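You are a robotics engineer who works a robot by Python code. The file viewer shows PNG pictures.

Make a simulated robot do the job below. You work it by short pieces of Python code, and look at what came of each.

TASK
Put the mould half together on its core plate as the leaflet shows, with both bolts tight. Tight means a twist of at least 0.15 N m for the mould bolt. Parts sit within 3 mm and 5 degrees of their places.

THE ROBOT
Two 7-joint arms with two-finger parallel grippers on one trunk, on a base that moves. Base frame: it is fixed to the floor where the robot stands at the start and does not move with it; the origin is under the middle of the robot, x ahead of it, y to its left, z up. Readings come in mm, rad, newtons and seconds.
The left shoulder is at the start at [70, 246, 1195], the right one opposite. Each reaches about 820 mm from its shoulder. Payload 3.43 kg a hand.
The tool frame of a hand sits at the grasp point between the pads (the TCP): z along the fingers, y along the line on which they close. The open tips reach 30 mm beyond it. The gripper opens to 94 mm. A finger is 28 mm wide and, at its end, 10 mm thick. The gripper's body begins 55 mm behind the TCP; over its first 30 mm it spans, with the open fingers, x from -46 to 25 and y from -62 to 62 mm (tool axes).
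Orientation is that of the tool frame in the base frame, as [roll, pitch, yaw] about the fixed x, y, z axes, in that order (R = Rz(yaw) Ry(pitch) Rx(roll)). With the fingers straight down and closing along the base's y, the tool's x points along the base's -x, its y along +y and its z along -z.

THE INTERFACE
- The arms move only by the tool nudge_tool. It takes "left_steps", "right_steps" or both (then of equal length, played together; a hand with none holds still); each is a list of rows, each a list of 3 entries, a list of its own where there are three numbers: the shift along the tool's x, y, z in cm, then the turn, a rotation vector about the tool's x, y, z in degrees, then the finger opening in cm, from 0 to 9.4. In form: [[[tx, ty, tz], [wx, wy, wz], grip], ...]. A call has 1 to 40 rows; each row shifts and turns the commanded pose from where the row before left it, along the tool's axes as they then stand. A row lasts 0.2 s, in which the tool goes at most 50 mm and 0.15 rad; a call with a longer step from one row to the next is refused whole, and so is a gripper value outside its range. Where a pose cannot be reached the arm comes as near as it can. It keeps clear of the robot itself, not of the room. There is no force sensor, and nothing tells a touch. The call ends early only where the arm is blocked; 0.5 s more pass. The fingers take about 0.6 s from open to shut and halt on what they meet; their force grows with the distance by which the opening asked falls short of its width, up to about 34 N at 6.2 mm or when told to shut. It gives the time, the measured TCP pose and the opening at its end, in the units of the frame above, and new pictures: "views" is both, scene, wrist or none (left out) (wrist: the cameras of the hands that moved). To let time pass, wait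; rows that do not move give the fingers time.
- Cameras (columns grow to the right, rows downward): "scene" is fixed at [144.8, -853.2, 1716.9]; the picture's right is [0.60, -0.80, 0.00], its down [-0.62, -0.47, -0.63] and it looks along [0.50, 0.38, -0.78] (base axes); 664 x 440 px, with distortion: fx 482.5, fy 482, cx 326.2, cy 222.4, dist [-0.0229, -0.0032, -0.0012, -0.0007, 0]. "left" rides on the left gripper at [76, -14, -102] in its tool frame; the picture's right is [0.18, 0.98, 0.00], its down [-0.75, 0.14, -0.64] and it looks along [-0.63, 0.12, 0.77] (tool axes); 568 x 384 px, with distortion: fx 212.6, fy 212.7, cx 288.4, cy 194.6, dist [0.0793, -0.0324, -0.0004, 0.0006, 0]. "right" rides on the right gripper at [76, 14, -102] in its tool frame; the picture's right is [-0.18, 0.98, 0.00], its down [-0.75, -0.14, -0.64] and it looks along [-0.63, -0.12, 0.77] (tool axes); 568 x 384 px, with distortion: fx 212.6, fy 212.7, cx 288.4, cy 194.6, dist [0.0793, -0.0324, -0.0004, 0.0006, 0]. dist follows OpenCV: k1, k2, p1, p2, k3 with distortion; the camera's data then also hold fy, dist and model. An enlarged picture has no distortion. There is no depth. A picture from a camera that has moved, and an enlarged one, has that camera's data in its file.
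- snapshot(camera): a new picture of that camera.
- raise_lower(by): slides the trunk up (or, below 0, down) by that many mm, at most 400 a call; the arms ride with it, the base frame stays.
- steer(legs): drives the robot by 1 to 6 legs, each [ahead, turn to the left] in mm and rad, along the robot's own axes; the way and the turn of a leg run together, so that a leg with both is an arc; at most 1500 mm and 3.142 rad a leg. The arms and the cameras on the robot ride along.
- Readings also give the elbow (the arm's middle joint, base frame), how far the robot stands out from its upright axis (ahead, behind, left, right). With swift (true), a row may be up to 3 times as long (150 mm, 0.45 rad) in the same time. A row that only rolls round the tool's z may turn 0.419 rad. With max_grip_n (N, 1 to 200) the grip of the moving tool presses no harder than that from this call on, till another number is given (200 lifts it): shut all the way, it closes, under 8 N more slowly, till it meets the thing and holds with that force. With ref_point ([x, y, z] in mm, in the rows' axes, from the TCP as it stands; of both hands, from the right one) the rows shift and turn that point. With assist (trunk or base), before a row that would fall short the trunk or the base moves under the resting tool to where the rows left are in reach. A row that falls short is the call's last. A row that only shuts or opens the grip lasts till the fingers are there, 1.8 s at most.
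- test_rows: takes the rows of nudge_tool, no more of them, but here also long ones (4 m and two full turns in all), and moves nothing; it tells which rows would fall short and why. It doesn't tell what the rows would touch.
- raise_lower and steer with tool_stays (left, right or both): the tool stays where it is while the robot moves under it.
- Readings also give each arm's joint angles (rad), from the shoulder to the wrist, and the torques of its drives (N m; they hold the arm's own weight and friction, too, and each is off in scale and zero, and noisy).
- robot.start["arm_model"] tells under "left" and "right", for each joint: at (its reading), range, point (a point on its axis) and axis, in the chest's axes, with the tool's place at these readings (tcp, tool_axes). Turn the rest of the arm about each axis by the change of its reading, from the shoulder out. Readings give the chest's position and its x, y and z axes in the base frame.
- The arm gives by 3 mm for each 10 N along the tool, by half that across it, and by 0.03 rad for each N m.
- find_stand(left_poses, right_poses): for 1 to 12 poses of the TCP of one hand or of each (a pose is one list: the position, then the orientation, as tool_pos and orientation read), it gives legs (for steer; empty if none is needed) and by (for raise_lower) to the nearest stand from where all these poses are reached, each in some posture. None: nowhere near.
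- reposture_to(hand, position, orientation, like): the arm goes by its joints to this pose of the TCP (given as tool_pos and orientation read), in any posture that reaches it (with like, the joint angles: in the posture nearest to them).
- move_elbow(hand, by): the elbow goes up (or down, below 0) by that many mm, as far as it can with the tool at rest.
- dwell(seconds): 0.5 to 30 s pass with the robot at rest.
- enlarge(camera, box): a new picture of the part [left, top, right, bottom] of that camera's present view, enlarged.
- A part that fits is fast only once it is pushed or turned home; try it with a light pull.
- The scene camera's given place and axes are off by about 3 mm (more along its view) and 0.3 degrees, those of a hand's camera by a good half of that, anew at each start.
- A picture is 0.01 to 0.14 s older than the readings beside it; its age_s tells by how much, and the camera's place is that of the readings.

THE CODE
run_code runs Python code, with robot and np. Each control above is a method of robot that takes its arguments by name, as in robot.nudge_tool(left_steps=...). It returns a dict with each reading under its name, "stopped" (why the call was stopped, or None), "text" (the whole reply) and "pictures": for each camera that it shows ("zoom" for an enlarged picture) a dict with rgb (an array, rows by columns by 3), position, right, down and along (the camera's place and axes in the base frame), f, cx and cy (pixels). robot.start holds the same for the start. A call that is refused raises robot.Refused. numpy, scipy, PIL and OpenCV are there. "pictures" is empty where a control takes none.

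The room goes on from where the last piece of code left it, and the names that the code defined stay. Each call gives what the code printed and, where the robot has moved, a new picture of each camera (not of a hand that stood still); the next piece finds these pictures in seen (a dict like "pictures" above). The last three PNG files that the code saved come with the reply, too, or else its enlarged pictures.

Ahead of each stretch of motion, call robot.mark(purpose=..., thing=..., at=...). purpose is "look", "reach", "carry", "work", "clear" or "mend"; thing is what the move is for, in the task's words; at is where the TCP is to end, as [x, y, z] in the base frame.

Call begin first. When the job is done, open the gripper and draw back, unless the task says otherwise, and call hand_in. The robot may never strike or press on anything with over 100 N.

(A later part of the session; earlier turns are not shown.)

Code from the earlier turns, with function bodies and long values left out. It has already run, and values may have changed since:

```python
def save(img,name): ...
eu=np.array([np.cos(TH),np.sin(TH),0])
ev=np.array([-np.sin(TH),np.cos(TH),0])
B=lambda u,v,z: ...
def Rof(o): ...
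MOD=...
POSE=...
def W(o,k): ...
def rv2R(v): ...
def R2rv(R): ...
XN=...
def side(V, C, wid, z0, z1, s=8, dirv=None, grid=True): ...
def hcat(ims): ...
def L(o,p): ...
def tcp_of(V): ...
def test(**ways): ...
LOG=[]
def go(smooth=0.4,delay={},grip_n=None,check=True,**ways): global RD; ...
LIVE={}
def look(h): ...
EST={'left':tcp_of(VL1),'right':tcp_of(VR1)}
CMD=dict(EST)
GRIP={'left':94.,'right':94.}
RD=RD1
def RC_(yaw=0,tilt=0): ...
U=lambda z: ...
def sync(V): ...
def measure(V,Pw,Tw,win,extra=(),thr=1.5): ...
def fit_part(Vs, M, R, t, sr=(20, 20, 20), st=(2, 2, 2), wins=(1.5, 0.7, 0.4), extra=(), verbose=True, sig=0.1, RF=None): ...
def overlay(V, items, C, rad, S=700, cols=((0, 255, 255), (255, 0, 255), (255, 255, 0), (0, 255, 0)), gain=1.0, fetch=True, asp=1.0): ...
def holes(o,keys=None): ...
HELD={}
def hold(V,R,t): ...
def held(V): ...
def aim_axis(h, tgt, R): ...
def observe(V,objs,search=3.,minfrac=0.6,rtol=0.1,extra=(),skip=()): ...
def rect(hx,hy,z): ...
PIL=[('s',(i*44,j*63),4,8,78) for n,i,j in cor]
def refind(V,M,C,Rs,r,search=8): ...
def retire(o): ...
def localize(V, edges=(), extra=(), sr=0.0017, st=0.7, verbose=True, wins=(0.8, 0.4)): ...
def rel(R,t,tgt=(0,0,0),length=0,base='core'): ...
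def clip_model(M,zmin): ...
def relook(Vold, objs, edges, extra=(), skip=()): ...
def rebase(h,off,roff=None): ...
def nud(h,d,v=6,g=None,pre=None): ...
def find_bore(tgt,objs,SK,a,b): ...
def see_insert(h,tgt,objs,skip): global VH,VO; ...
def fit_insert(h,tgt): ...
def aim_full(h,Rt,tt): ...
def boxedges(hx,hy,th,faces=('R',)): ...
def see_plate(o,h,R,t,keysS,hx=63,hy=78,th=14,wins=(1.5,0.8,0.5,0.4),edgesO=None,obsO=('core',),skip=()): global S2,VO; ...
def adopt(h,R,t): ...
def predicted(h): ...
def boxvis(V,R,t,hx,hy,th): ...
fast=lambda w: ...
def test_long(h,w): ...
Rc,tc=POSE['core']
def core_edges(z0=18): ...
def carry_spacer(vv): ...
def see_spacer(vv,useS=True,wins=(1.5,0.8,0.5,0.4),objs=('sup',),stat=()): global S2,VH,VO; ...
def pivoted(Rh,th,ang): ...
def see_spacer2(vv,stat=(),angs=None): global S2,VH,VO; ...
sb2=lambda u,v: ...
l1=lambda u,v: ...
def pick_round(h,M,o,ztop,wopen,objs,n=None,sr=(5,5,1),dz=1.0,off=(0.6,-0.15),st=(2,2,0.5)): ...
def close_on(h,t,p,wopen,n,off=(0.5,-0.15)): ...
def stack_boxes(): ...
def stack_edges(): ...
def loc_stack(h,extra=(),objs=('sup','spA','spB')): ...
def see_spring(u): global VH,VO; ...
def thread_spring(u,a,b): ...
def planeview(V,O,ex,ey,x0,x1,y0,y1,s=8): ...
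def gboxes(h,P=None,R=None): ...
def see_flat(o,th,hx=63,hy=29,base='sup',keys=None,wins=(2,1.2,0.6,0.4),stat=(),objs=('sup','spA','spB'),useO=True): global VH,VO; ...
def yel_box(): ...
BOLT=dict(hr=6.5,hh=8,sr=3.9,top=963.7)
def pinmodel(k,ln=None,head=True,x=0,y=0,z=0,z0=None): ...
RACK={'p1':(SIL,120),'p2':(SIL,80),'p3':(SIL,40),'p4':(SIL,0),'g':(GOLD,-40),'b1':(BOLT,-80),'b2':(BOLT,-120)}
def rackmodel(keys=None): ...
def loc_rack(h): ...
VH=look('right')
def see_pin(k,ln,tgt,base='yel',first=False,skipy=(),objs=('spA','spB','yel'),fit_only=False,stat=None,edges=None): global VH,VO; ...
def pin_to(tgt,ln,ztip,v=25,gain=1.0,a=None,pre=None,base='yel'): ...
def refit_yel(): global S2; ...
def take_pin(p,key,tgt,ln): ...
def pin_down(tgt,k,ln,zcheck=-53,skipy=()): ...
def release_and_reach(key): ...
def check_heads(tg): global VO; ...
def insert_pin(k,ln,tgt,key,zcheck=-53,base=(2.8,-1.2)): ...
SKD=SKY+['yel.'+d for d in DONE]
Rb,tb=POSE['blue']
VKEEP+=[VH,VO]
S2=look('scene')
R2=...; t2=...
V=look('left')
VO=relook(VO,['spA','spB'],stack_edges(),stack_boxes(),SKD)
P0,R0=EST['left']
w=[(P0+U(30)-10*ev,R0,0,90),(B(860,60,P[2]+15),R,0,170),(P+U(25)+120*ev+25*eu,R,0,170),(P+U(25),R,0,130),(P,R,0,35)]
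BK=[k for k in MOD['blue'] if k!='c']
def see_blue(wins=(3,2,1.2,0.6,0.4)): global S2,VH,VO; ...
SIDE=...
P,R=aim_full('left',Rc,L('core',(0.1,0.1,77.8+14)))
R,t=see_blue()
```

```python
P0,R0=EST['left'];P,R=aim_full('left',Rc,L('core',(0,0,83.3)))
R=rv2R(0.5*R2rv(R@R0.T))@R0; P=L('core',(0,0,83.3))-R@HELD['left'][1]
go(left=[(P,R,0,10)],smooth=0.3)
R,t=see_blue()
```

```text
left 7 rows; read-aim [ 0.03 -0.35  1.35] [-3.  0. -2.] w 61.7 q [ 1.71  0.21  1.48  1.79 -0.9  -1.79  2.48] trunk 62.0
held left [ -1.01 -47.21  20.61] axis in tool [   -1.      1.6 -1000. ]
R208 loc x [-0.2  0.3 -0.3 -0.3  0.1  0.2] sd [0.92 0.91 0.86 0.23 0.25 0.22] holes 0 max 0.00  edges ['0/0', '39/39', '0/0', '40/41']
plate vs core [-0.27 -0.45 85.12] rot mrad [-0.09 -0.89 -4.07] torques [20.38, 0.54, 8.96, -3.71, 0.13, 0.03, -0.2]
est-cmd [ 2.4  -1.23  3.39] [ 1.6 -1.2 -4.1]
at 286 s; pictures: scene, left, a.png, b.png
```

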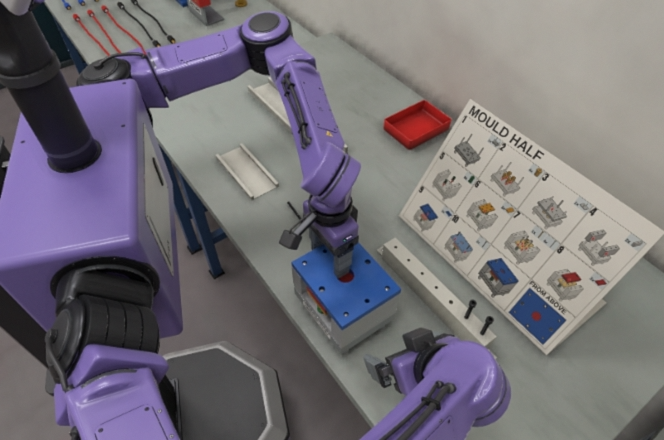

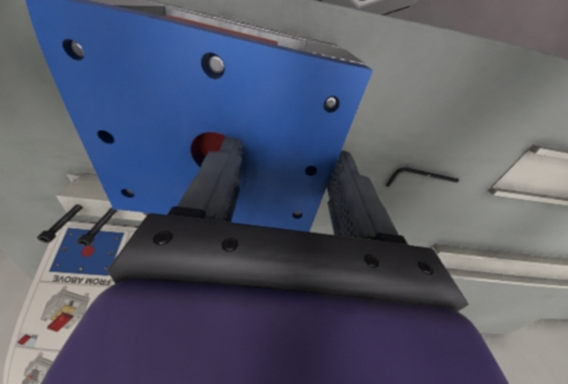

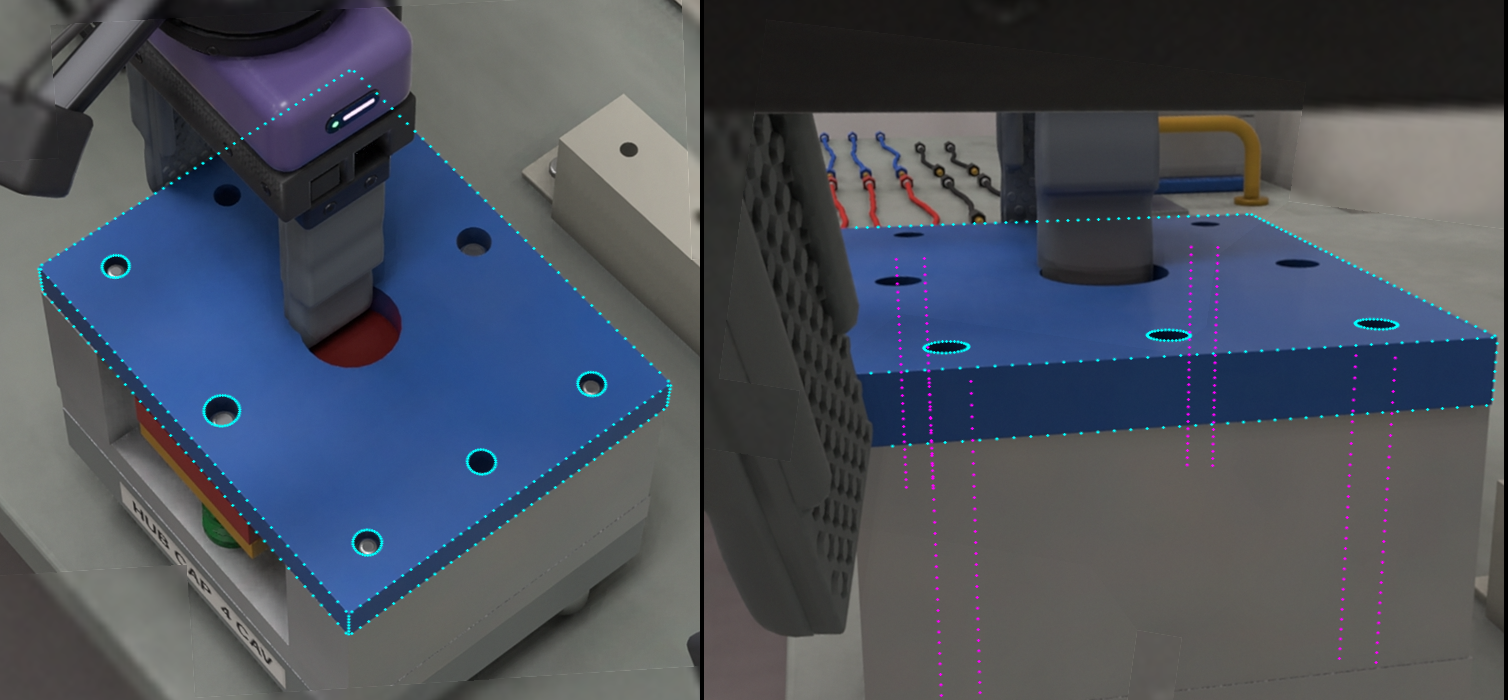

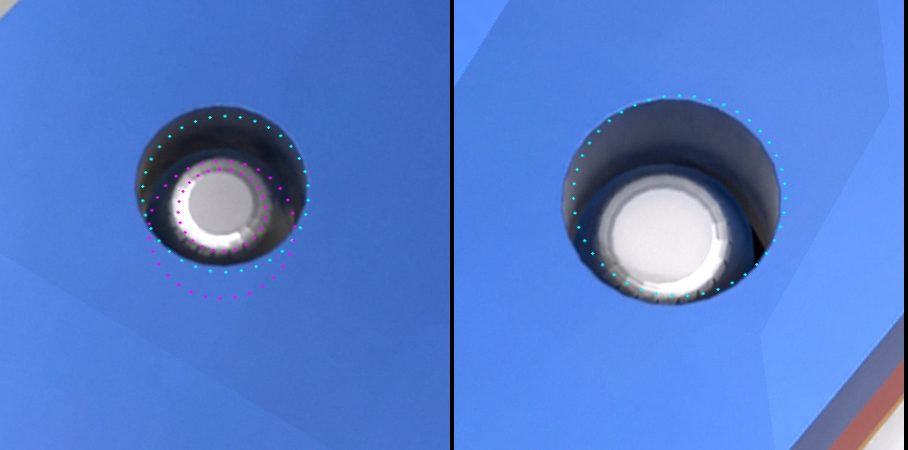

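```python
POSE['blue']=(R,t); VKEEP+=[VH,VO]
Ro=RC_(-106,39); camo=L('core',(85,365,190)); Po=camo-Ro@XN['left'][1]; print(Rc.T@(Po-tc))
def lw():
    P0,R0=EST['left']
    return [(P0+U(18),R0,82,40),(P0+U(65),R0,82,150),(L('core',(35,160,180)),RC_(-55,16),94,200),(Po,Ro,94,200)]
k,y=RACK['b1']; Rg=RC_(0); Pg=L('rack',(0.3,y+0.6,k['top']-909.7+23.5))
wr=[(L('core',(70,-175,135)),RC_(40,18),50,180),(Pg+U(55),Rg,25,180),(Pg+U(12),None,25,100),(Pg,None,25,50)]
test(left=lw(),right=wr)
P0,R0=EST['left']
robot.mark(purpose='clear',thing='clamp plate',at=list(map(float,Po)))
go(left=[(P0+U(1.2),R0,82,20,0.3)],smooth=0.2)
rebase('left',(2.6,-1.2,1.0),(2,-1,-2)); rebase('right',(2.3,-1.0,-0.5),(-1,3,0))
robot.mark(purpose='reach',thing='mould bolt',at=list(map(float,Pg)))
go(left=lw(),right=wr)
V=look('right');localize(V,[(rackmodel(list(RACK)),*POSE['rack'],0.1)],wins=(2.5,1.8,1.2,0.6,0.4));sync(V)
P,Rt=EST['right'];p=Rt.T@(L('rack',(0,y,k['top']-909.7))-P);print('head in tool',p)
S2=look('scene')
R,t=fit_part(S2,holes('blue')+boxvis(S2,*POSE['blue'],63,78,14),*POSE['blue'],sr=(.1,.1,5),st=(1,1,0.05),wins=(1.2,0.8,0.5),verbose=False);print('blue vs core',Rc.T@(t-tc),R2rv(Rc.T@R)*1000);POSE['blue']=(R,t)
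VO=look('left');observe(VO,['blue'],3);localize(VO,[(boxvis(VO,R,t,63,78,14),R,t,0.1)],wins=(2.5,1.5,0.8,0.5));sync(VO)
save(hcat([overlay(V,[(rackmodel(list(RACK)),*POSE['rack'])],L('rack',(0,-95,35)),55,700,gain=1.5),overlay(VO,[(holes('blue')+boxvis(VO,R,t,63,78,14),R,t)],t+U(10),110,700,gain=1.2)]),'a.png')
save(overlay(VO,[],L('rack',(0,-100,50)),60,900,gain=1.4),'b.png')
```

```text
[ 64.41 242.67 158.56]
21 rows: every row is in reach
left 3 rows; read-aim [-0.09 -0.62 -2.31] [-1.  1.  0.] w 82.5 q [ 1.71  0.2   1.48  1.78 -0.9  -1.79  2.48] trunk 62.0
left 21 rows; read-aim [ 0.64 -0.56 -0.46] [-2.  2.  6.] w 91.4 q [ 1.1   1.34  2.14  2.33 -0.84 -1.34 -0.21] trunk 62.0
right 21 rows; read-aim [-0.94  1.35  1.33] [-0. -3.  6.] w 25.7 q [ 2.12  0.19  0.43  1.21 -0.21 -1.23  0.35] trunk 62.0
R210 loc x [-0.1  0.1  0.1  0.4  0.2  0.1] sd [1.55 1.39 1.45 0.27 0.24 0.28] holes 0 max 0.00  edges ['172/193']
R210 est-aim [-0.33  0.47  1.11] est-cmd [ 1.85 -0.57  0.09] [-2.1  0.4  5.9]
head in tool [-0.1  -0.95 24.61]
blue vs core [-0.11 -0.41 85.12] [-0.09 -0.89 -4.41]
L212 loc x [ 1.1  0.2 -1.9  0.5  0.1  0.9] sd [0.53 0.61 0.64 0.23 0.2  0.22] holes 9 max 0.18 ('blue', 'hFR') edges ['244/261']
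L212 est-aim [ 1.56 -0.28  0.6 ] est-cmd [ 4.44 -1.84  2.06] [2.6 2.2 3.4]
at 291 s; pictures: scene, right, left, a.png, b.png
```

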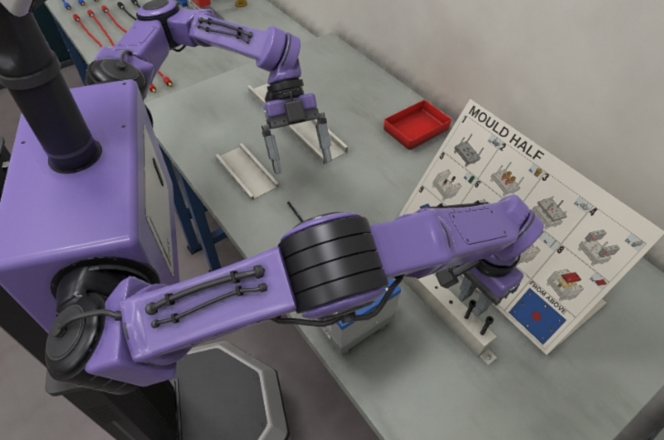

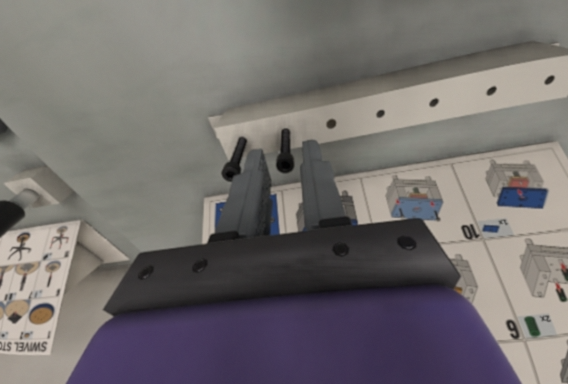

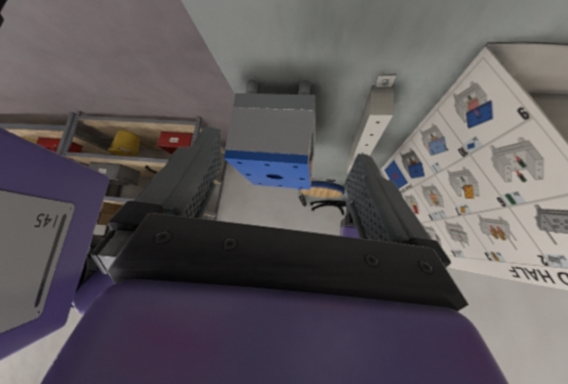

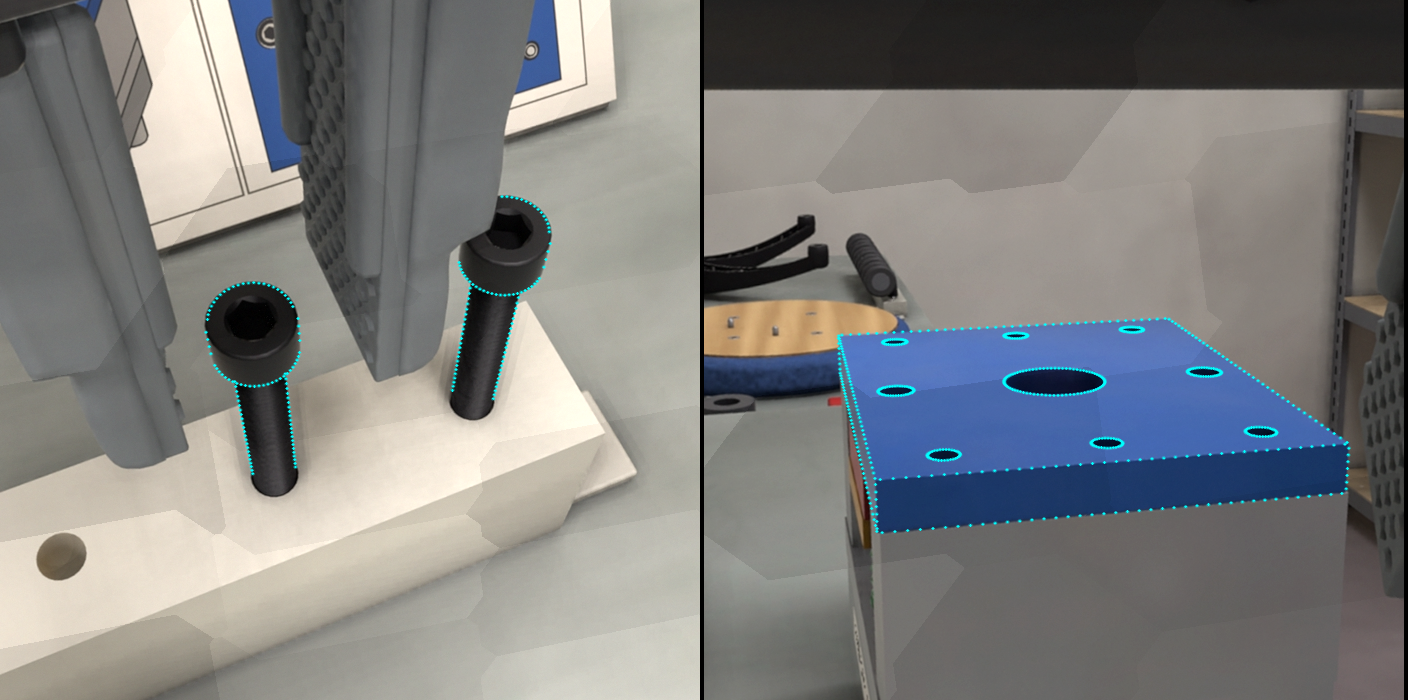

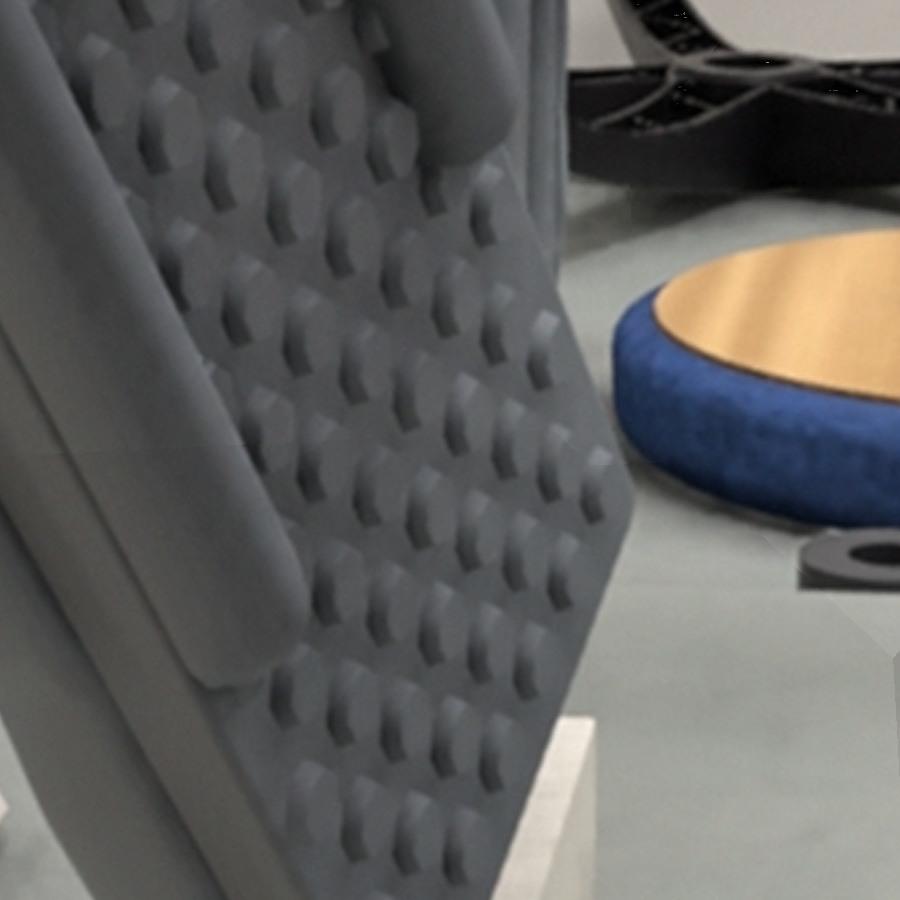

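```python
def blue_box(): return [(*POSE['blue'],(-63,-78,-14),(63,78,-0.05))]
def blue_edges(V): return [(boxvis(V,*POSE['blue'],63,78,14),*POSE['blue'],0.1)]
def loc_blue(skip=(),extra=()):
    V=look('right');observe(V,['blue'],3,skip=list(skip)+['blue.c'],extra=extra);localize(V,blue_edges(V),extra,wins=(1.5,0.8,0.5));sync(V);return V
def take_bolt(p,key,tgt,ln,hov=9):
    k,y=RACK[key]
    P,Rt=EST['right']; Pg=P+Rt@np.array([p[0]-0.0,(p[1]+0.6)*0.9,p[2]-23.3])
    go(right=[(Pg,Rt,2*k['hr']+4,20),(Pg,None,0,20,0.6)],smooth=0.2,grip_n=200)
    V=loc_rack('right');hold(V,POSE['rack'][0],L('rack',(0,y,k['top']-909.7)))
    assert 2*k['hr']-4<RD['right_width']<2*k['hr']+1.5
    del RACK[key]
    rebase('right',(2.3,-1.0,0),(-0.5,2,1))
    P0,R0=EST['right']
    HELD['right']=(HELD['right'][0],np.array([HELD['right'][1][0],-0.6,HELD['right'][1][2]]))
    P,R=aim_axis('right',L('core',(*tgt,85+ln+hov)),RC_(0))
    robot.mark(purpose='carry',thing='mould bolt',at=list(map(float,P-U(ln))))
    go(right=[(P0+U(60),R0,0,70),(P0+U(130),R0,0,140),(P0+U(P[2]-P0[2]+22)+0.2*(P-P0)*[1,1,0],R,0,170),(P+U(22),R,0,170),(P,R,0,50)])
take_bolt(p,'b1',(0,63),103)
VH=loc_blue(['blue.bL'])
VO=relook(VO,['blue'],blue_edges(VO),gboxes('right'),['blue.bL'])
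R,t=held(VH);rel(R,t,(0,63,85),103)
save(hcat([overlay(VH,[(holes('blue',['bL']),*POSE['blue'])],L('core',(0,63,105)),25,600,gain=1.3,asp=1.3),side(VO,L('core',(0,63,0))*[1,1,0],24,990,1070,10)]),'a.png')
```

```text
right 5 rows; read-aim [-0.5   0.21  2.23] [-1. -4.  2.] w 10.5 q [ 2.12  0.19  0.43  1.2  -0.21 -1.22  0.35] trunk 62.0
R213 loc x [-0.2  0.3 -0.2  0.   0.3  0.4] sd [1.54 1.44 1.49 0.27 0.28 0.28] holes 0 max 0.00  edges ['132/150']
R213 est-aim [-0.14 -0.06  1.91] est-cmd [ 1.72 -0.63  2.01] [-3.2 -3.2  6.9]
held right [-0.01 -0.54 25.21] axis in tool [   -6.5    -0.  -1000. ]
right 20 rows; read-aim [ 0.22  0.2  -0.52] [-2.  3.  5.] w 10.5 q [ 2.74  0.24  0.82  1.97 -0.15 -1.3   1.  ] trunk 62.0
R214 loc x [-0.5  0.2  0.9  0.4 -0.2  0.2] sd [1.1  0.97 0.76 0.27 0.28 0.22] holes 6 max 0.11 ('blue', 'bR') edges ['189/190']
R214 est-aim [ 0.7  -0.14  0.07] est-cmd [ 3.03 -1.16  0.11] [-1.4  4.2  6.4]
L215 loc x [ 0.5 -0.1  0.4 -0.2  0.2 -0.2] sd [0.33 0.36 0.41 0.14 0.16 0.14] holes 8 max 0.28 ('blue', 'hFR') edges ['240/261']
top [  0.67   0.04 112.07] bottom [ 0.48 -0.12  9.07] lean mrad [1.8 1.6]
at 297 s; pictures: scene, right, a.png
```

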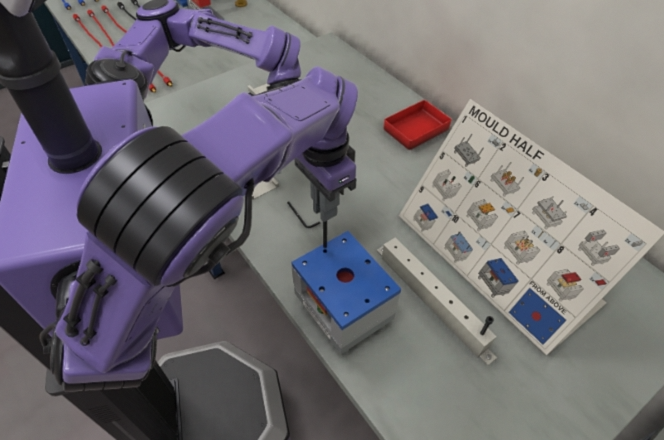

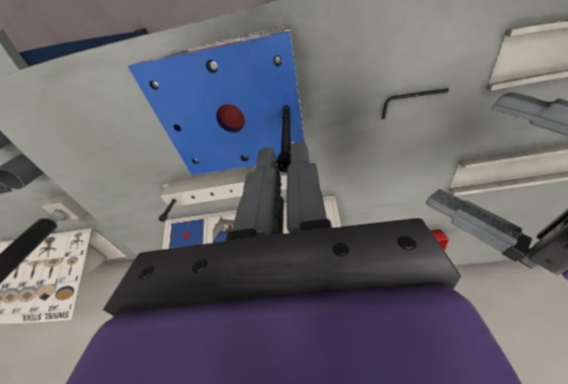

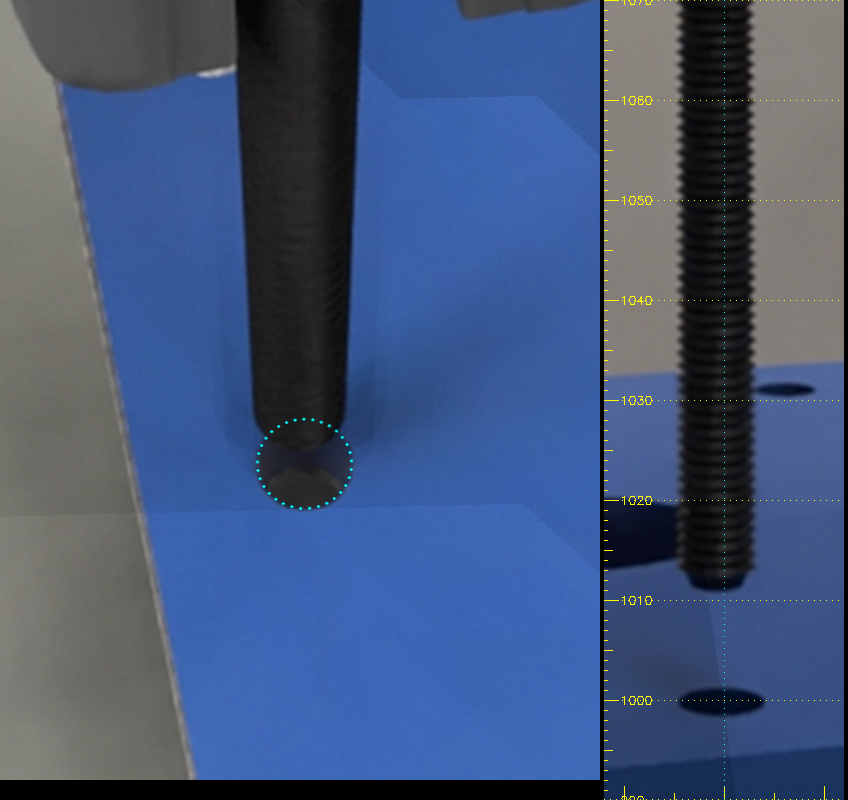

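```python
LB=100.
def see_bolt(tgt,key,first=False,fit_only=False,pic=True):
    global VH,VO
    if not fit_only:
        VH=loc_blue(['blue.'+key]+SKBL)
        VO=relook(VO,['blue'],blue_edges(VO),gboxes('right'),['blue.'+key,'blue.c']+SKBL)
    R,t=held(VH); vis=min(LB-3,t[2]-tc[2]-85-2)
    M=[('s',(0,0),3.85,-vis,-12)]; M2=[('s',(0,0),3.7,-vis,-12)]+([('c',(0,0,-LB),2.6,'near')] if vis>=LB-3 else [])
    R,t=fit_part([VH,VO],{VH.name:M,VO.name:M2},R,t,sr=(15,15,0.1) if first else (5,5,0.1),st=(0.6,0.4,0.4) if first else (0.3,0.3,0.3),extra=gboxes('right')+blue_box(),wins=((2,1.4) if first else ())+(1,0.7,0.6),RF=Rc);hold(VH,R,t)
    a,b=rel(R,t,(*tgt,85),LB);print('torques',RD['right_joint torques'])
    H=holes('blue',[key]); c=t-U(min(LB,t[2]-tc[2]-85)-12)
    if pic: save(hcat([overlay(VH,[(M2,R,t),(H,*POSE['blue'])],c,20,500,fetch=False,gain=1.4,asp=1.3),overlay(VO,[(M2,R,t),(H,*POSE['blue'])],c+U(15),30,500,fetch=False,gain=1.3,asp=1.3)]),'a.png')
    return a,b
SKBL=[]
a,b=see_bolt((0,63),'bL',first=True,fit_only=True)
for o,keys in(('blue',('bL','bR')),('sup',('bL','bR')),('spA',('M',)),('spB',('M',)),('core',('bL','bR'))):
    for kk in keys: print(o,kk,(Rc.T@(W(o,kk)-tc)).round(2),round(MOD[o][kk][1],2))
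```

```text
fit x [ 0.8  -2.6   0.    0.1  -0.03  0.09] sd [2.58 3.67 0.1  0.27 0.17 0.13]
   R214 0:49/60(0.03)
   L215 0:31/60(-0.03) 1:12/12(-0.00)
held right [-0.11 -0.63 25.12] axis in tool [   -3.9    -0.8 -1000. ]
top [  0.76   0.01 112.16] bottom [ 0.84 -0.07 12.16] lean mrad [-0.8  0.8]
torques [10.34, 2.74, 4.5, -5.74, -0.02, 0.04, -0.05]
blue bL [ 0.16 62.59 85.11] 4.24
blue bR [ -0.39 -63.4   85.12] 4.27
sup bL [ 0.43 63.04 14.  ] 4.27
sup bR [  0.3  -62.96  14.  ] 4.32
spA M [-0.45 63.06 71.  ] 4.33
spB M [ -0.49 -62.88  71.  ] 4.33
core bL [ 0. 63.  0.] 4.33
core bR [ -0. -63.  -0.] 4.42
at 297 s; pictures: a.png
```

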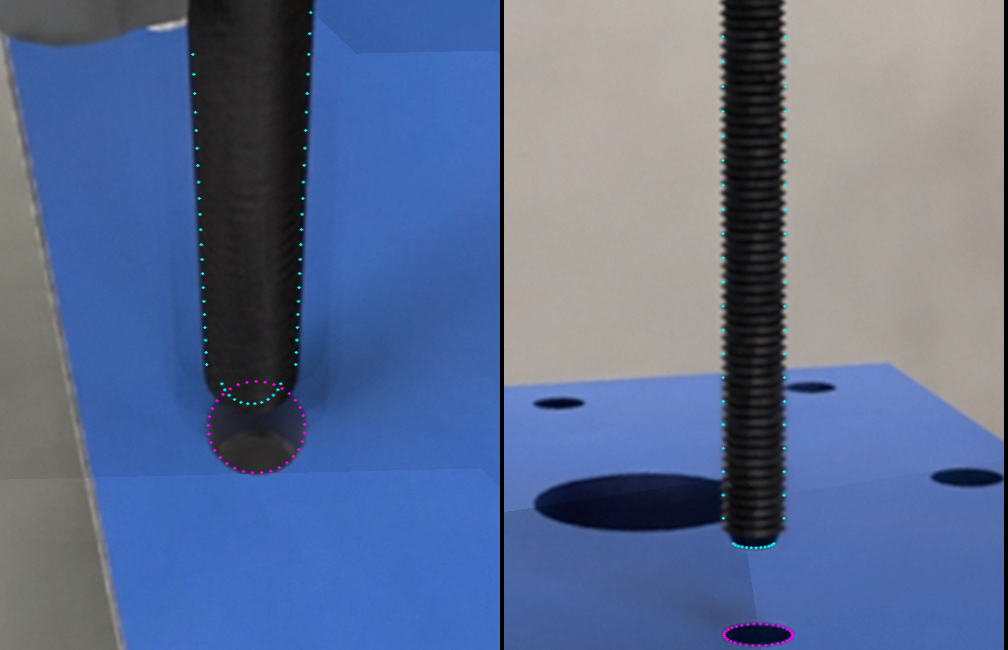

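```python
pin_to((0.1,62.65),LB,85-4.5,12,pre=6,base='core')
a,b=see_bolt((0,63),'bL')
```

```text
right 8 rows; read-aim [-0.04  0.6  -0.53] [-2.  0. -1.] w 10.5 q [ 2.72  0.22  0.81  2.   -0.18 -1.24  0.99] trunk 62.0
R216 loc x [-0.6  1.  -0.2  0.9 -0.3 -0.1] sd [1.08 0.98 0.75 0.25 0.26 0.22] holes 6 max 0.08 ('blue', 'bR') edges ['182/184']
R216 est-aim [ 0.2  -0.31 -0.16] est-cmd [ 3.17 -1.49 -0.04] [-2.4  4.5  6.4]
L217 loc x [ 0.1  0.2 -0.1  0.1  0.1  0.1] sd [0.34 0.37 0.41 0.14 0.16 0.14] holes 7 max 0.36 ('blue', 'hFR') edges ['241/261']
fit x [ 0.12  0.21 -0.    0.11 -0.04  0.  ] sd [2.34 2.39 0.1  0.15 0.15 0.3 ]
   R216 0:47/60(0.04)
   L217 0:38/60(0.00)
held right [-0.22 -0.67 25.12] axis in tool [   -4.1    -0.9 -1000. ]
top [ 0.49 -0.64 95.34] bottom [ 0.47 -0.72 -4.66] lean mrad [0.2 0.8]
torques [11.43, 3.89, 4.28, -5.62, -0.08, 0.05, -0.07]
at 299 s; pictures: scene, right, a.png
```

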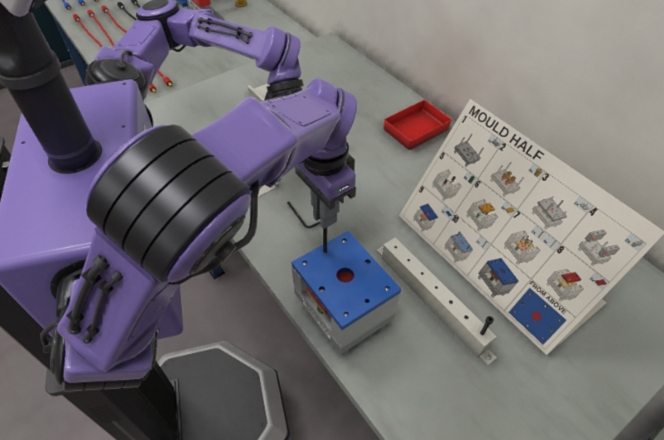

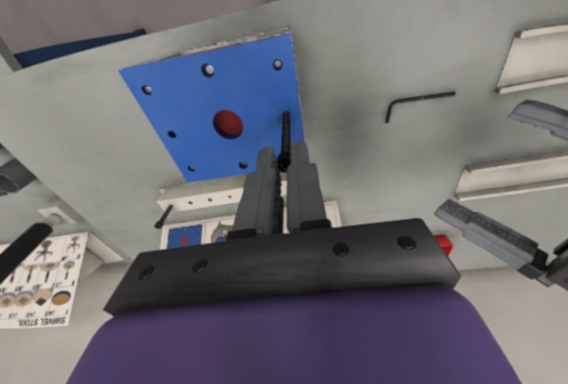

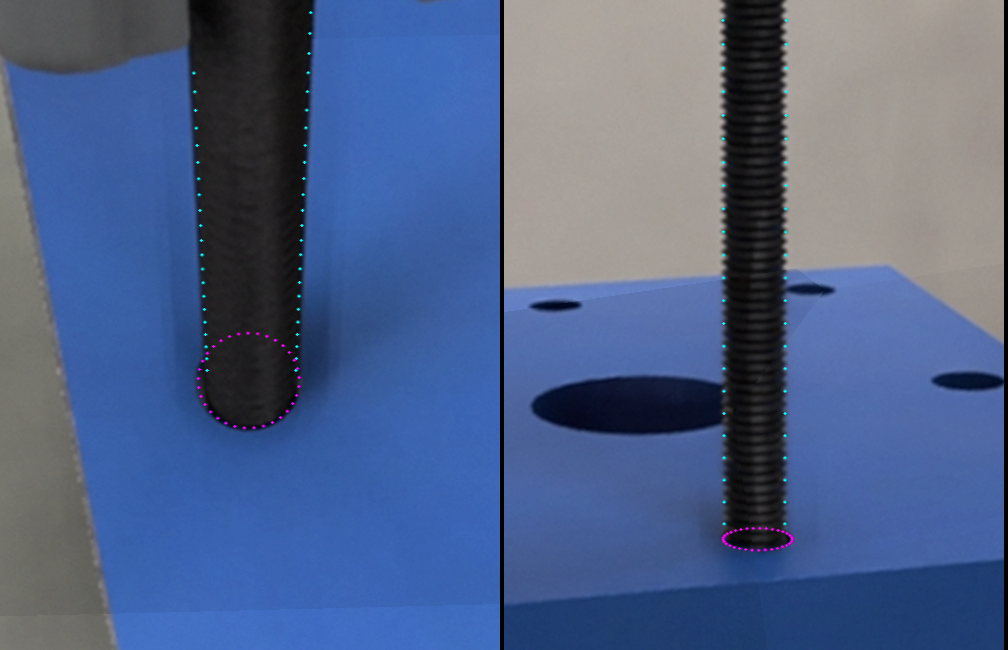

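```python
pin_to((-0.15,62.95),LB,66,16,base='core')
z0=EST['right'][0][2]; a,b=see_bolt((0,63),'bL')
assert EST['right'][0][2]-z0<1.6 and np.hypot(*(a-b)[:2])<2,'resists'
P0,R0=EST['right'];P,R=aim_axis('right',L('core',(0.1,62.95,9.5+LB)),R0); P=P+0.3*(P0-P)*[1,1,0]
go(right=[(P+U(12),R,0,45),(P,R,0,12)],smooth=0.4)
a,b=see_bolt((0,63),'bL')
```

```text
right 6 rows; read-aim [-1.01  1.66  0.28] [-2.  1. -0.] w 10.5 q [ 2.7   0.21  0.8   2.02 -0.22 -1.19  0.98] trunk 62.0
R218 loc x [-0.6  0.5  0.1  0.7 -0.7  0.4] sd [1.04 0.97 0.73 0.22 0.24 0.21] holes 6 max 0.07 ('blue', 'hFL') edges ['181/182']
R218 est-aim [-0.67  0.11 -0.28] est-cmd [ 2.43 -1.42 -0.32] [-3.   5.   6.4]
L219 loc x [ 0.1 -0.1  0.2 -0.2 -0.1  0.1] sd [0.32 0.36 0.4  0.14 0.16 0.14] holes 6 max 0.07 ('blue', 'bR') edges ['243/261']
fit x [ 0.68  0.56 -0.   -0.03 -0.    0.  ] sd [2.9  2.6  0.1  0.14 0.15 0.3 ]
   R218 0:39/60(0.04)
   L219 0:41/60(-0.02)
held right [-0.18 -0.68 25.12] axis in tool [   -4.7    -1.6 -1000. ]
top [-0.86 -0.18 80.72] bottom [ -0.94  -0.19 -19.28] lean mrad [0.9 0.1]
torques [10.49, 2.91, 4.49, -5.93, -0.01, 0.04, -0.09]
right 12 rows; read-aim [ 0.01 -0.53 -0.82] [-1.  1. -0.] w 10.5 q [ 2.61  0.15  0.75  2.05 -0.35 -1.01  0.97] trunk 62.0
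R220 loc x [-0.1  1.4  0.   0.6  0.1  0.7] sd [0.94 0.91 0.67 0.15 0.16 0.2 ] holes 6 max 0.07 ('blue', 'hFL') edges ['171/172']
R220 est-aim [ 0.83 -0.06 -0.31] est-cmd [ 2.98 -1.64 -0.64] [-2.2  5.5  6.8]
L221 loc x [ 0.2  0.1 -0.1  0.1  0.1  0.1] sd [0.36 0.37 0.41 0.15 0.16 0.15] holes 6 max 0.16 ('blue', 'bR') edges ['219/240']
fit x [-0.27 -0.04  0.    0.02 -0.05  0.  ] sd [4.83 4.82 0.1  0.14 0.19 0.3 ]
   R220 0:3/12(0.03)
   L221 0:10/12(-0.02)
held right [-0.2  -0.73 25.12] axis in tool [   -4.7    -1.3 -1000. ]
top [ 0.63  0.08 24.19] bottom [  0.57   0.11 -75.81] lean mrad [ 0.6 -0.3]
torques [11.37, 4.1, 4.21, -4.95, -0.06, 0.07, -0.11]
at 303 s; pictures: scene, right, a.png
```

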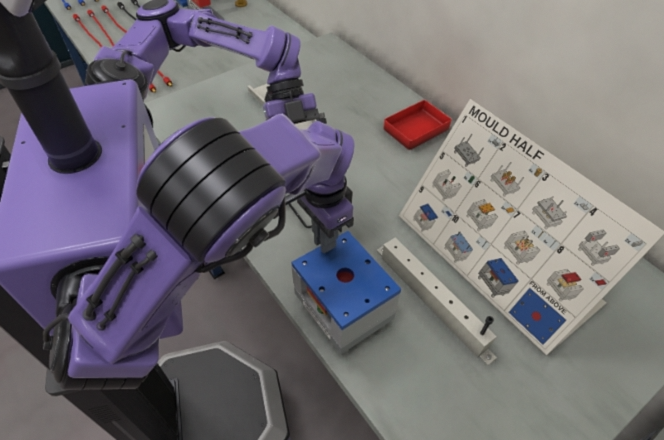

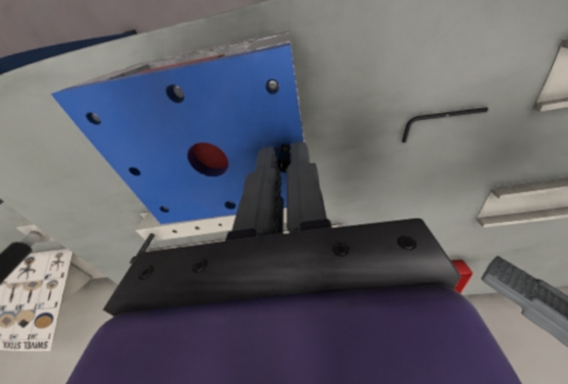

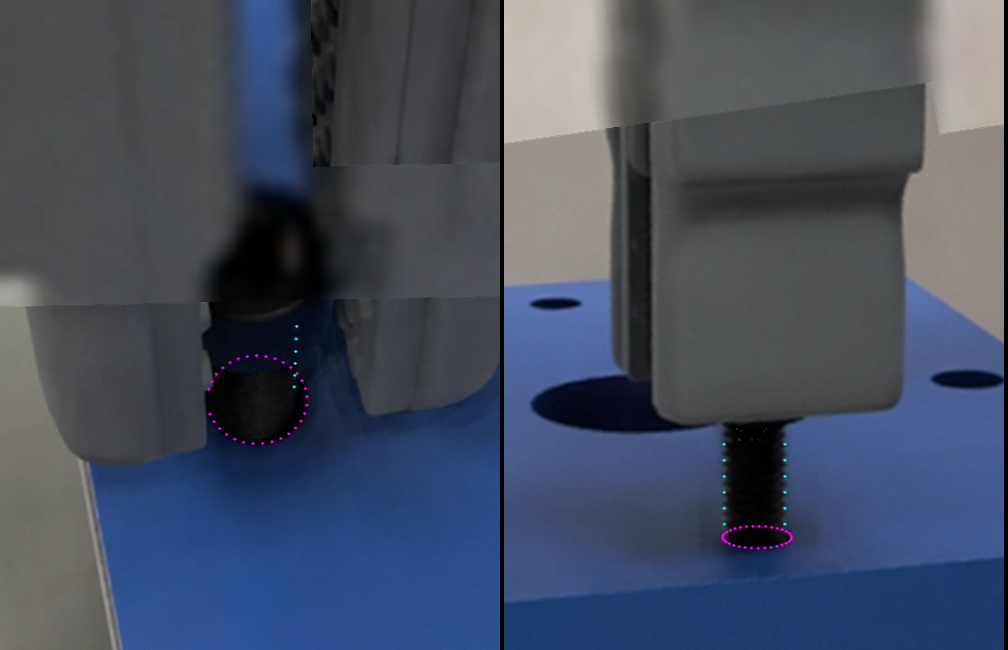

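```python
P0,R0=EST['right'];P,R=aim_axis('right',L('core',(0.2,63,-2.0+LB)),R0); P=P+0.3*(P0-P)*[1,1,0]
go(right=[(P,R,0,12)],smooth=0.3)
VH=loc_blue(['blue.bL']);R,t=held(VH);rel(R,t,(0,63,85),LB);print(RD['right_joint torques'])
VO=relook(VO,['blue'],blue_edges(VO),gboxes('right'),['blue.bL','blue.c'])
P,Rt=tcp_of(VH); w=RD['right_width']/2
im=overlay(VO,[],P+Rt@np.array([0,w+5,20]),30,900)
ims=[planeview(VO,P+Rt@np.array([0,w+d,0]),Rt[:,0],Rt[:,2],-22,22,-5,45,16) for d in(0,7)]
save(np.clip(hcat(ims)*1.4,0,255),'a.png');print(Rt.T@(VO.t-P))
save(overlay(VH,[(pinmodel(BOLT,12)[1:],R,t)],t,18,600,gain=2),'b.png')
```

```text
right 7 rows; read-aim [-1.52  0.18  1.58] [-1.  1. -1.] w 10.5 q [ 2.6   0.13  0.74  2.06 -0.37 -0.98  0.97] trunk 62.0
R222 loc x [ 0.3 -0.1  0.3  0.6 -0.2  0.8] sd [0.93 0.9  0.65 0.14 0.15 0.19] holes 6 max 0.09 ('blue', 'hBR') edges ['171/171']
R222 est-aim [-0.76 -0.04  1.83] est-cmd [ 2.16 -1.71  1.19] [-2.   6.8  6.2]
top [-0.41 -0.26 14.83] bottom [ -0.54  -0.29 -85.17] lean mrad [1.3 0.3]
[11.37, 2.57, 4.24, -4.36, 0.11, 0.11, -0.03]
L223 loc x [ 0.2  0.2 -0.1  0.2 -0.1 -0. ] sd [0.36 0.37 0.41 0.15 0.16 0.15] holes 6 max 0.13 ('blue', 'bR') edges ['219/239']
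[-87.81 301.89 -65.68]
at 305 s; pictures: scene, right, a.png, b.png
```

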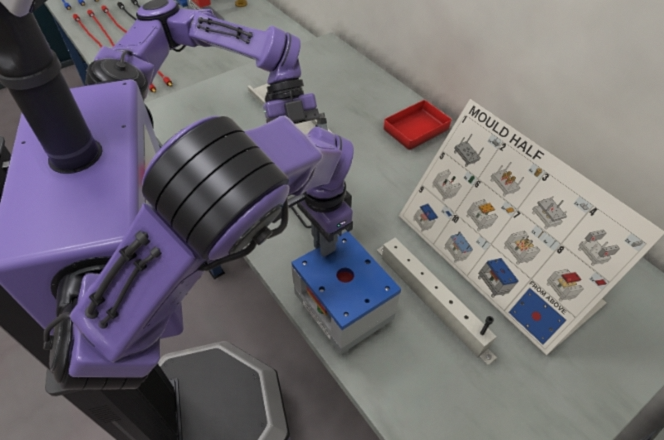

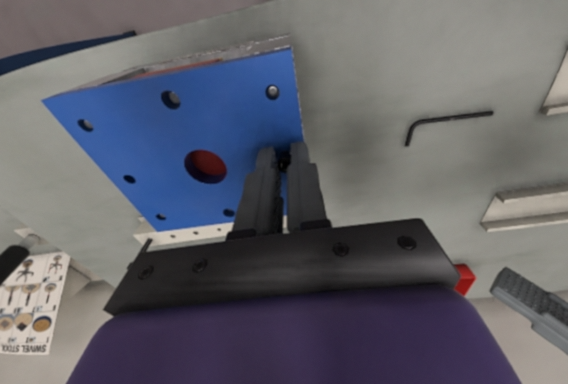

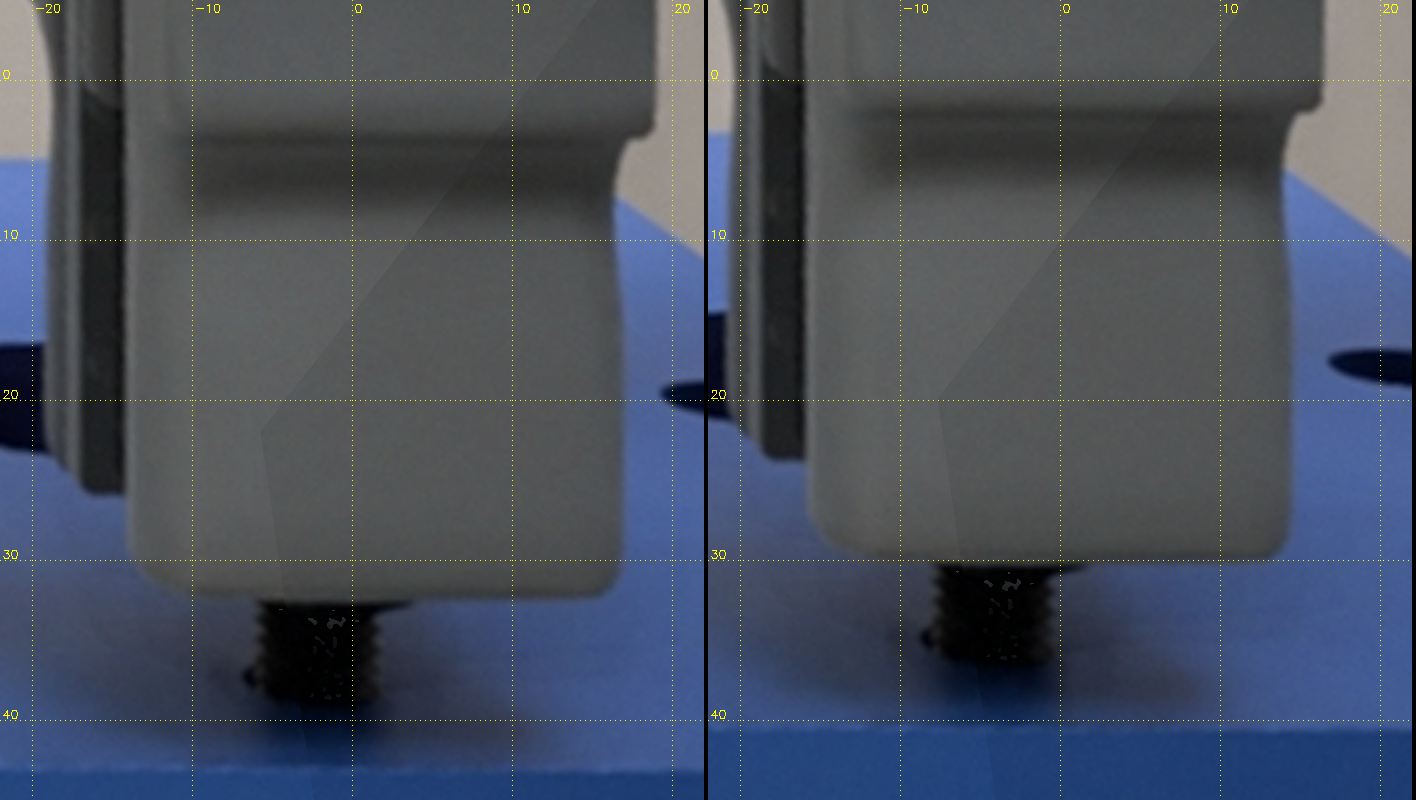

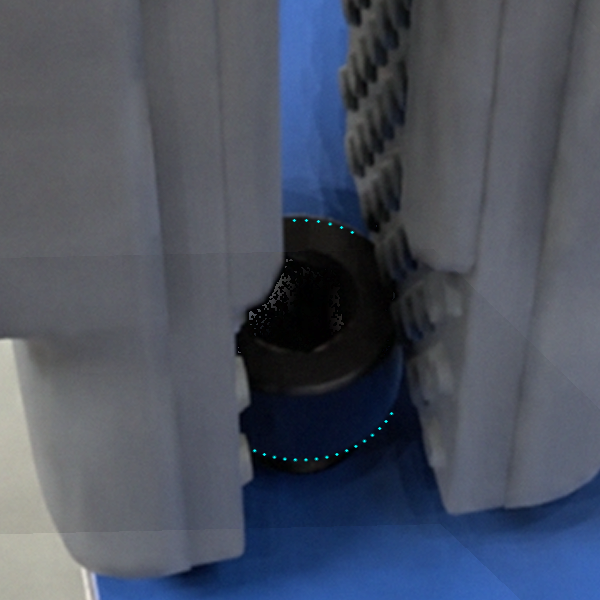

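```python
def rollrows(ang,g,mx=0.41):
    n=int(np.ceil(abs(ang)/mx-1e-9)); return [[[0,0,0],[0,0,round(float(np.degrees(ang/n)),4)],g/10]]*n
def rawgo(h,rows,**kw):
    global RD
    r=robot.nudge_tool(**{h+'_steps':rows},**kw); RD=r
    for V in LIVE.values(): V.live=False
    LIVE.clear()
    for D in(EST,CMD):
        P,R=D[h]
        for s,w,g in rows: P=P+R@np.array(s)*10; R=R@rv2R(np.radians(w))
        D[h]=(P,R)
    GRIP[h]=rows[-1][2]*10; P,R=EST[h]
    print(h,len(rows),'rows; read-aim',np.array(r[h+'_tool_pos'])-P,(R2rv(Rof(r[h+'_orientation'])@R.T)*1000).round(0),'w',r[h+'_width'],'q',np.array(r[h+'_joint angles']),'tq',r[h+'_joint torques'])
    LOG.append(r)
    if r['stopped']: print('STOPPED',r['stopped']); print(r['text']); raise RuntimeError('stopped')
    return r
def head_z(V,tgt,z0,wins=(1.2,0.7,0.5)):
    M=[('s',(0,0),6.5,-7.2,-1.2),('c',(0,0,-8),6.45,'near'),('c',(0,0,-0.4),6.1,'far')]
    R,t=fit_part(V,M,Rc,L('core',(*tgt,85+z0)),sr=(.1,.1,.1),st=(0.6,0.6,1.5),wins=wins,verbose=False,extra=gboxes('right'))
    return Rc.T@(t-tc)-[*tgt,85],(M,R,t)
robot.mark(purpose='work',thing='mould bolt',at=list(map(float,EST['right'][0])))
rawgo('right',rollrows(1.85,0))
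VH=loc_blue(['blue.bL']);R,t=held(VH);rel(R,t,(0,63,85),LB)
VO=relook(VO,['blue'],blue_edges(VO),gboxes('right'),['blue.bL','blue.c'])
save(hcat([overlay(VH,[(pinmodel(BOLT,12)[1:],R,t)],t,18,600,gain=2),side(VO,L('core',(0,63,0))*[1,1,0],24,990,1030,15)]),'a.png')
```

```text
right 5 rows; read-aim [-0.45  0.22 -0.65] [ 0. -6. -8.] w 10.5 q [ 2.8  -0.13  0.58  2.06  0.1  -0.84  2.4 ] tq [10.68, 6.19, 1.88, -5.62, 0.41, 0.52, -0.04]
R224 loc x [-0.4  2.3 -3.5  1.  -0.1  1. ] sd [1.45 1.23 0.78 0.25 0.2  0.19] holes 3 max 0.06 ('blue', 'hFL') edges ['118/132']
R224 est-aim [ 1.05 -0.71 -0.38] est-cmd [ 3.21 -2.42  0.81] [-0.8  1.3  1.7]
top [-0.03  0.2  14.44] bottom [  1.04   0.74 -85.55] lean mrad [-10.7  -5.4]
L225 loc x [-0.2 -0.4  0.4 -0.6 -0.3  0.3] sd [0.35 0.36 0.4  0.15 0.16 0.15] holes 6 max 0.09 ('blue', 'hFL') edges ['219/243']
at 306 s; pictures: scene, right, a.png
```

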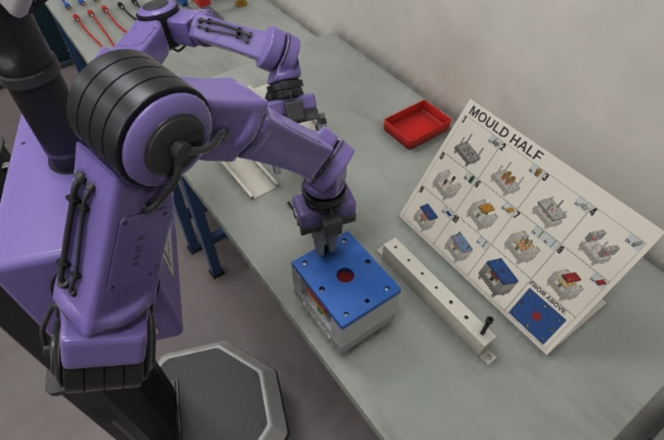

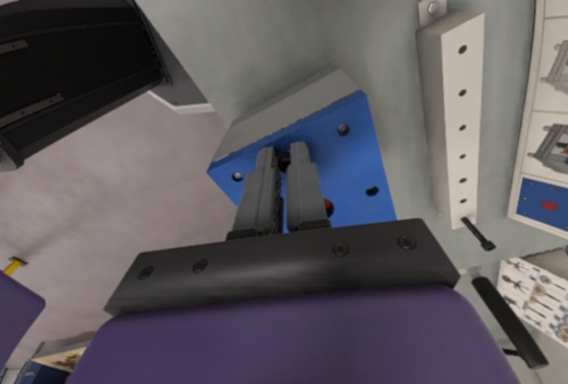

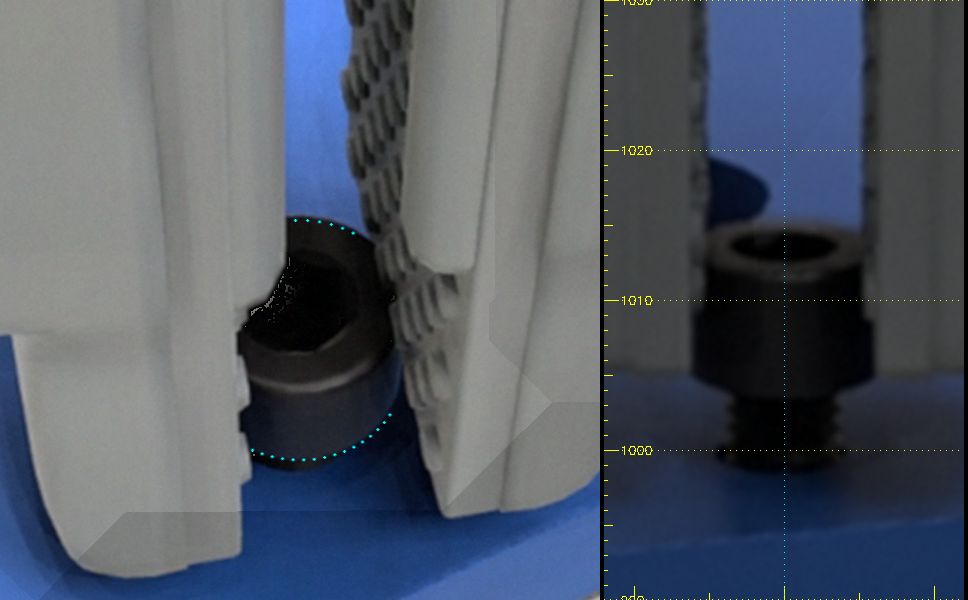

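```python
P0,R0=EST['right']
robot.mark(purpose='clear',thing='mould bolt',at=list(map(float,P0+U(40))))
go(right=[(P0,R0,22,20,0.3)],smooth=0.2)
rebase('right',(2.2,-0.8,0.0),(-1.5,3,4)); P0,R0=EST['right']
k,y=RACK['b2']; Rg=RC_(0); Pg=L('rack',(0.0,y+0.6,k['top']-909.7+22.7))
robot.mark(purpose='reach',thing='mould bolt',at=list(map(float,Pg)))
w=[(P0+U(14),R0,22,70),(L('core',(50,-10,160)),RC_(-65),25,180),(Pg*[1,1,0]+U(1045),Rg,25,200),(Pg+U(12),None,25,110),(Pg,None,25,50)]
test(right=w);go(right=w)
V=loc_rack('right'); P,Rt=EST['right'];p=Rt.T@(L('rack',(0,y,k['top']-909.7))-P);print('head in tool',p)
VO=relook(VO,['blue'],blue_edges(VO),gboxes('right'),['blue.bL','blue.c'])
z,it=head_z(VO,(0,63),14.2);print('head L',z)
save(hcat([overlay(V,[(rackmodel(list(RACK)),*POSE['rack'])],L('rack',(0,-120,35)),45,600,gain=1.5),overlay(VO,[it],it[2]-U(5),18,600,gain=1.6)]),'a.png')
```

```text
right 3 rows; read-aim [-0.91  1.43 -0.17] [-2.  2.  1.] w 21.9 q [ 2.8  -0.13  0.58  2.06  0.1  -0.84  2.39] trunk 62.0
21 rows: every row is in reach
right 21 rows; read-aim [-0.39 -0.47 -0.28] [ 2. -2. -2.] w 24.3 q [ 1.98  0.38  0.69  1.12 -0.46 -1.39  0.45] trunk 62.0
R226 loc x [-0.4  0.3  0.1  0.6 -0.  -0.2] sd [1.6  1.49 1.62 0.36 0.29 0.52] holes 0 max 0.00  edges ['90/103']
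R226 est-aim [-0.41 -1.04 -0.37] est-cmd [ 2.84 -1.62 -0.14] [0.1 1.6 2.2]
head in tool [-0.05  0.47 22.33]
L227 loc x [ 0.2  0.2 -0.   0.4  0.2 -0.2] sd [0.34 0.36 0.41 0.15 0.16 0.14] holes 7 max 0.11 ('blue', 'bR') edges ['245/261']
head L [ 0.08  0.23 14.21]
at 312 s; pictures: scene, right, a.png
```

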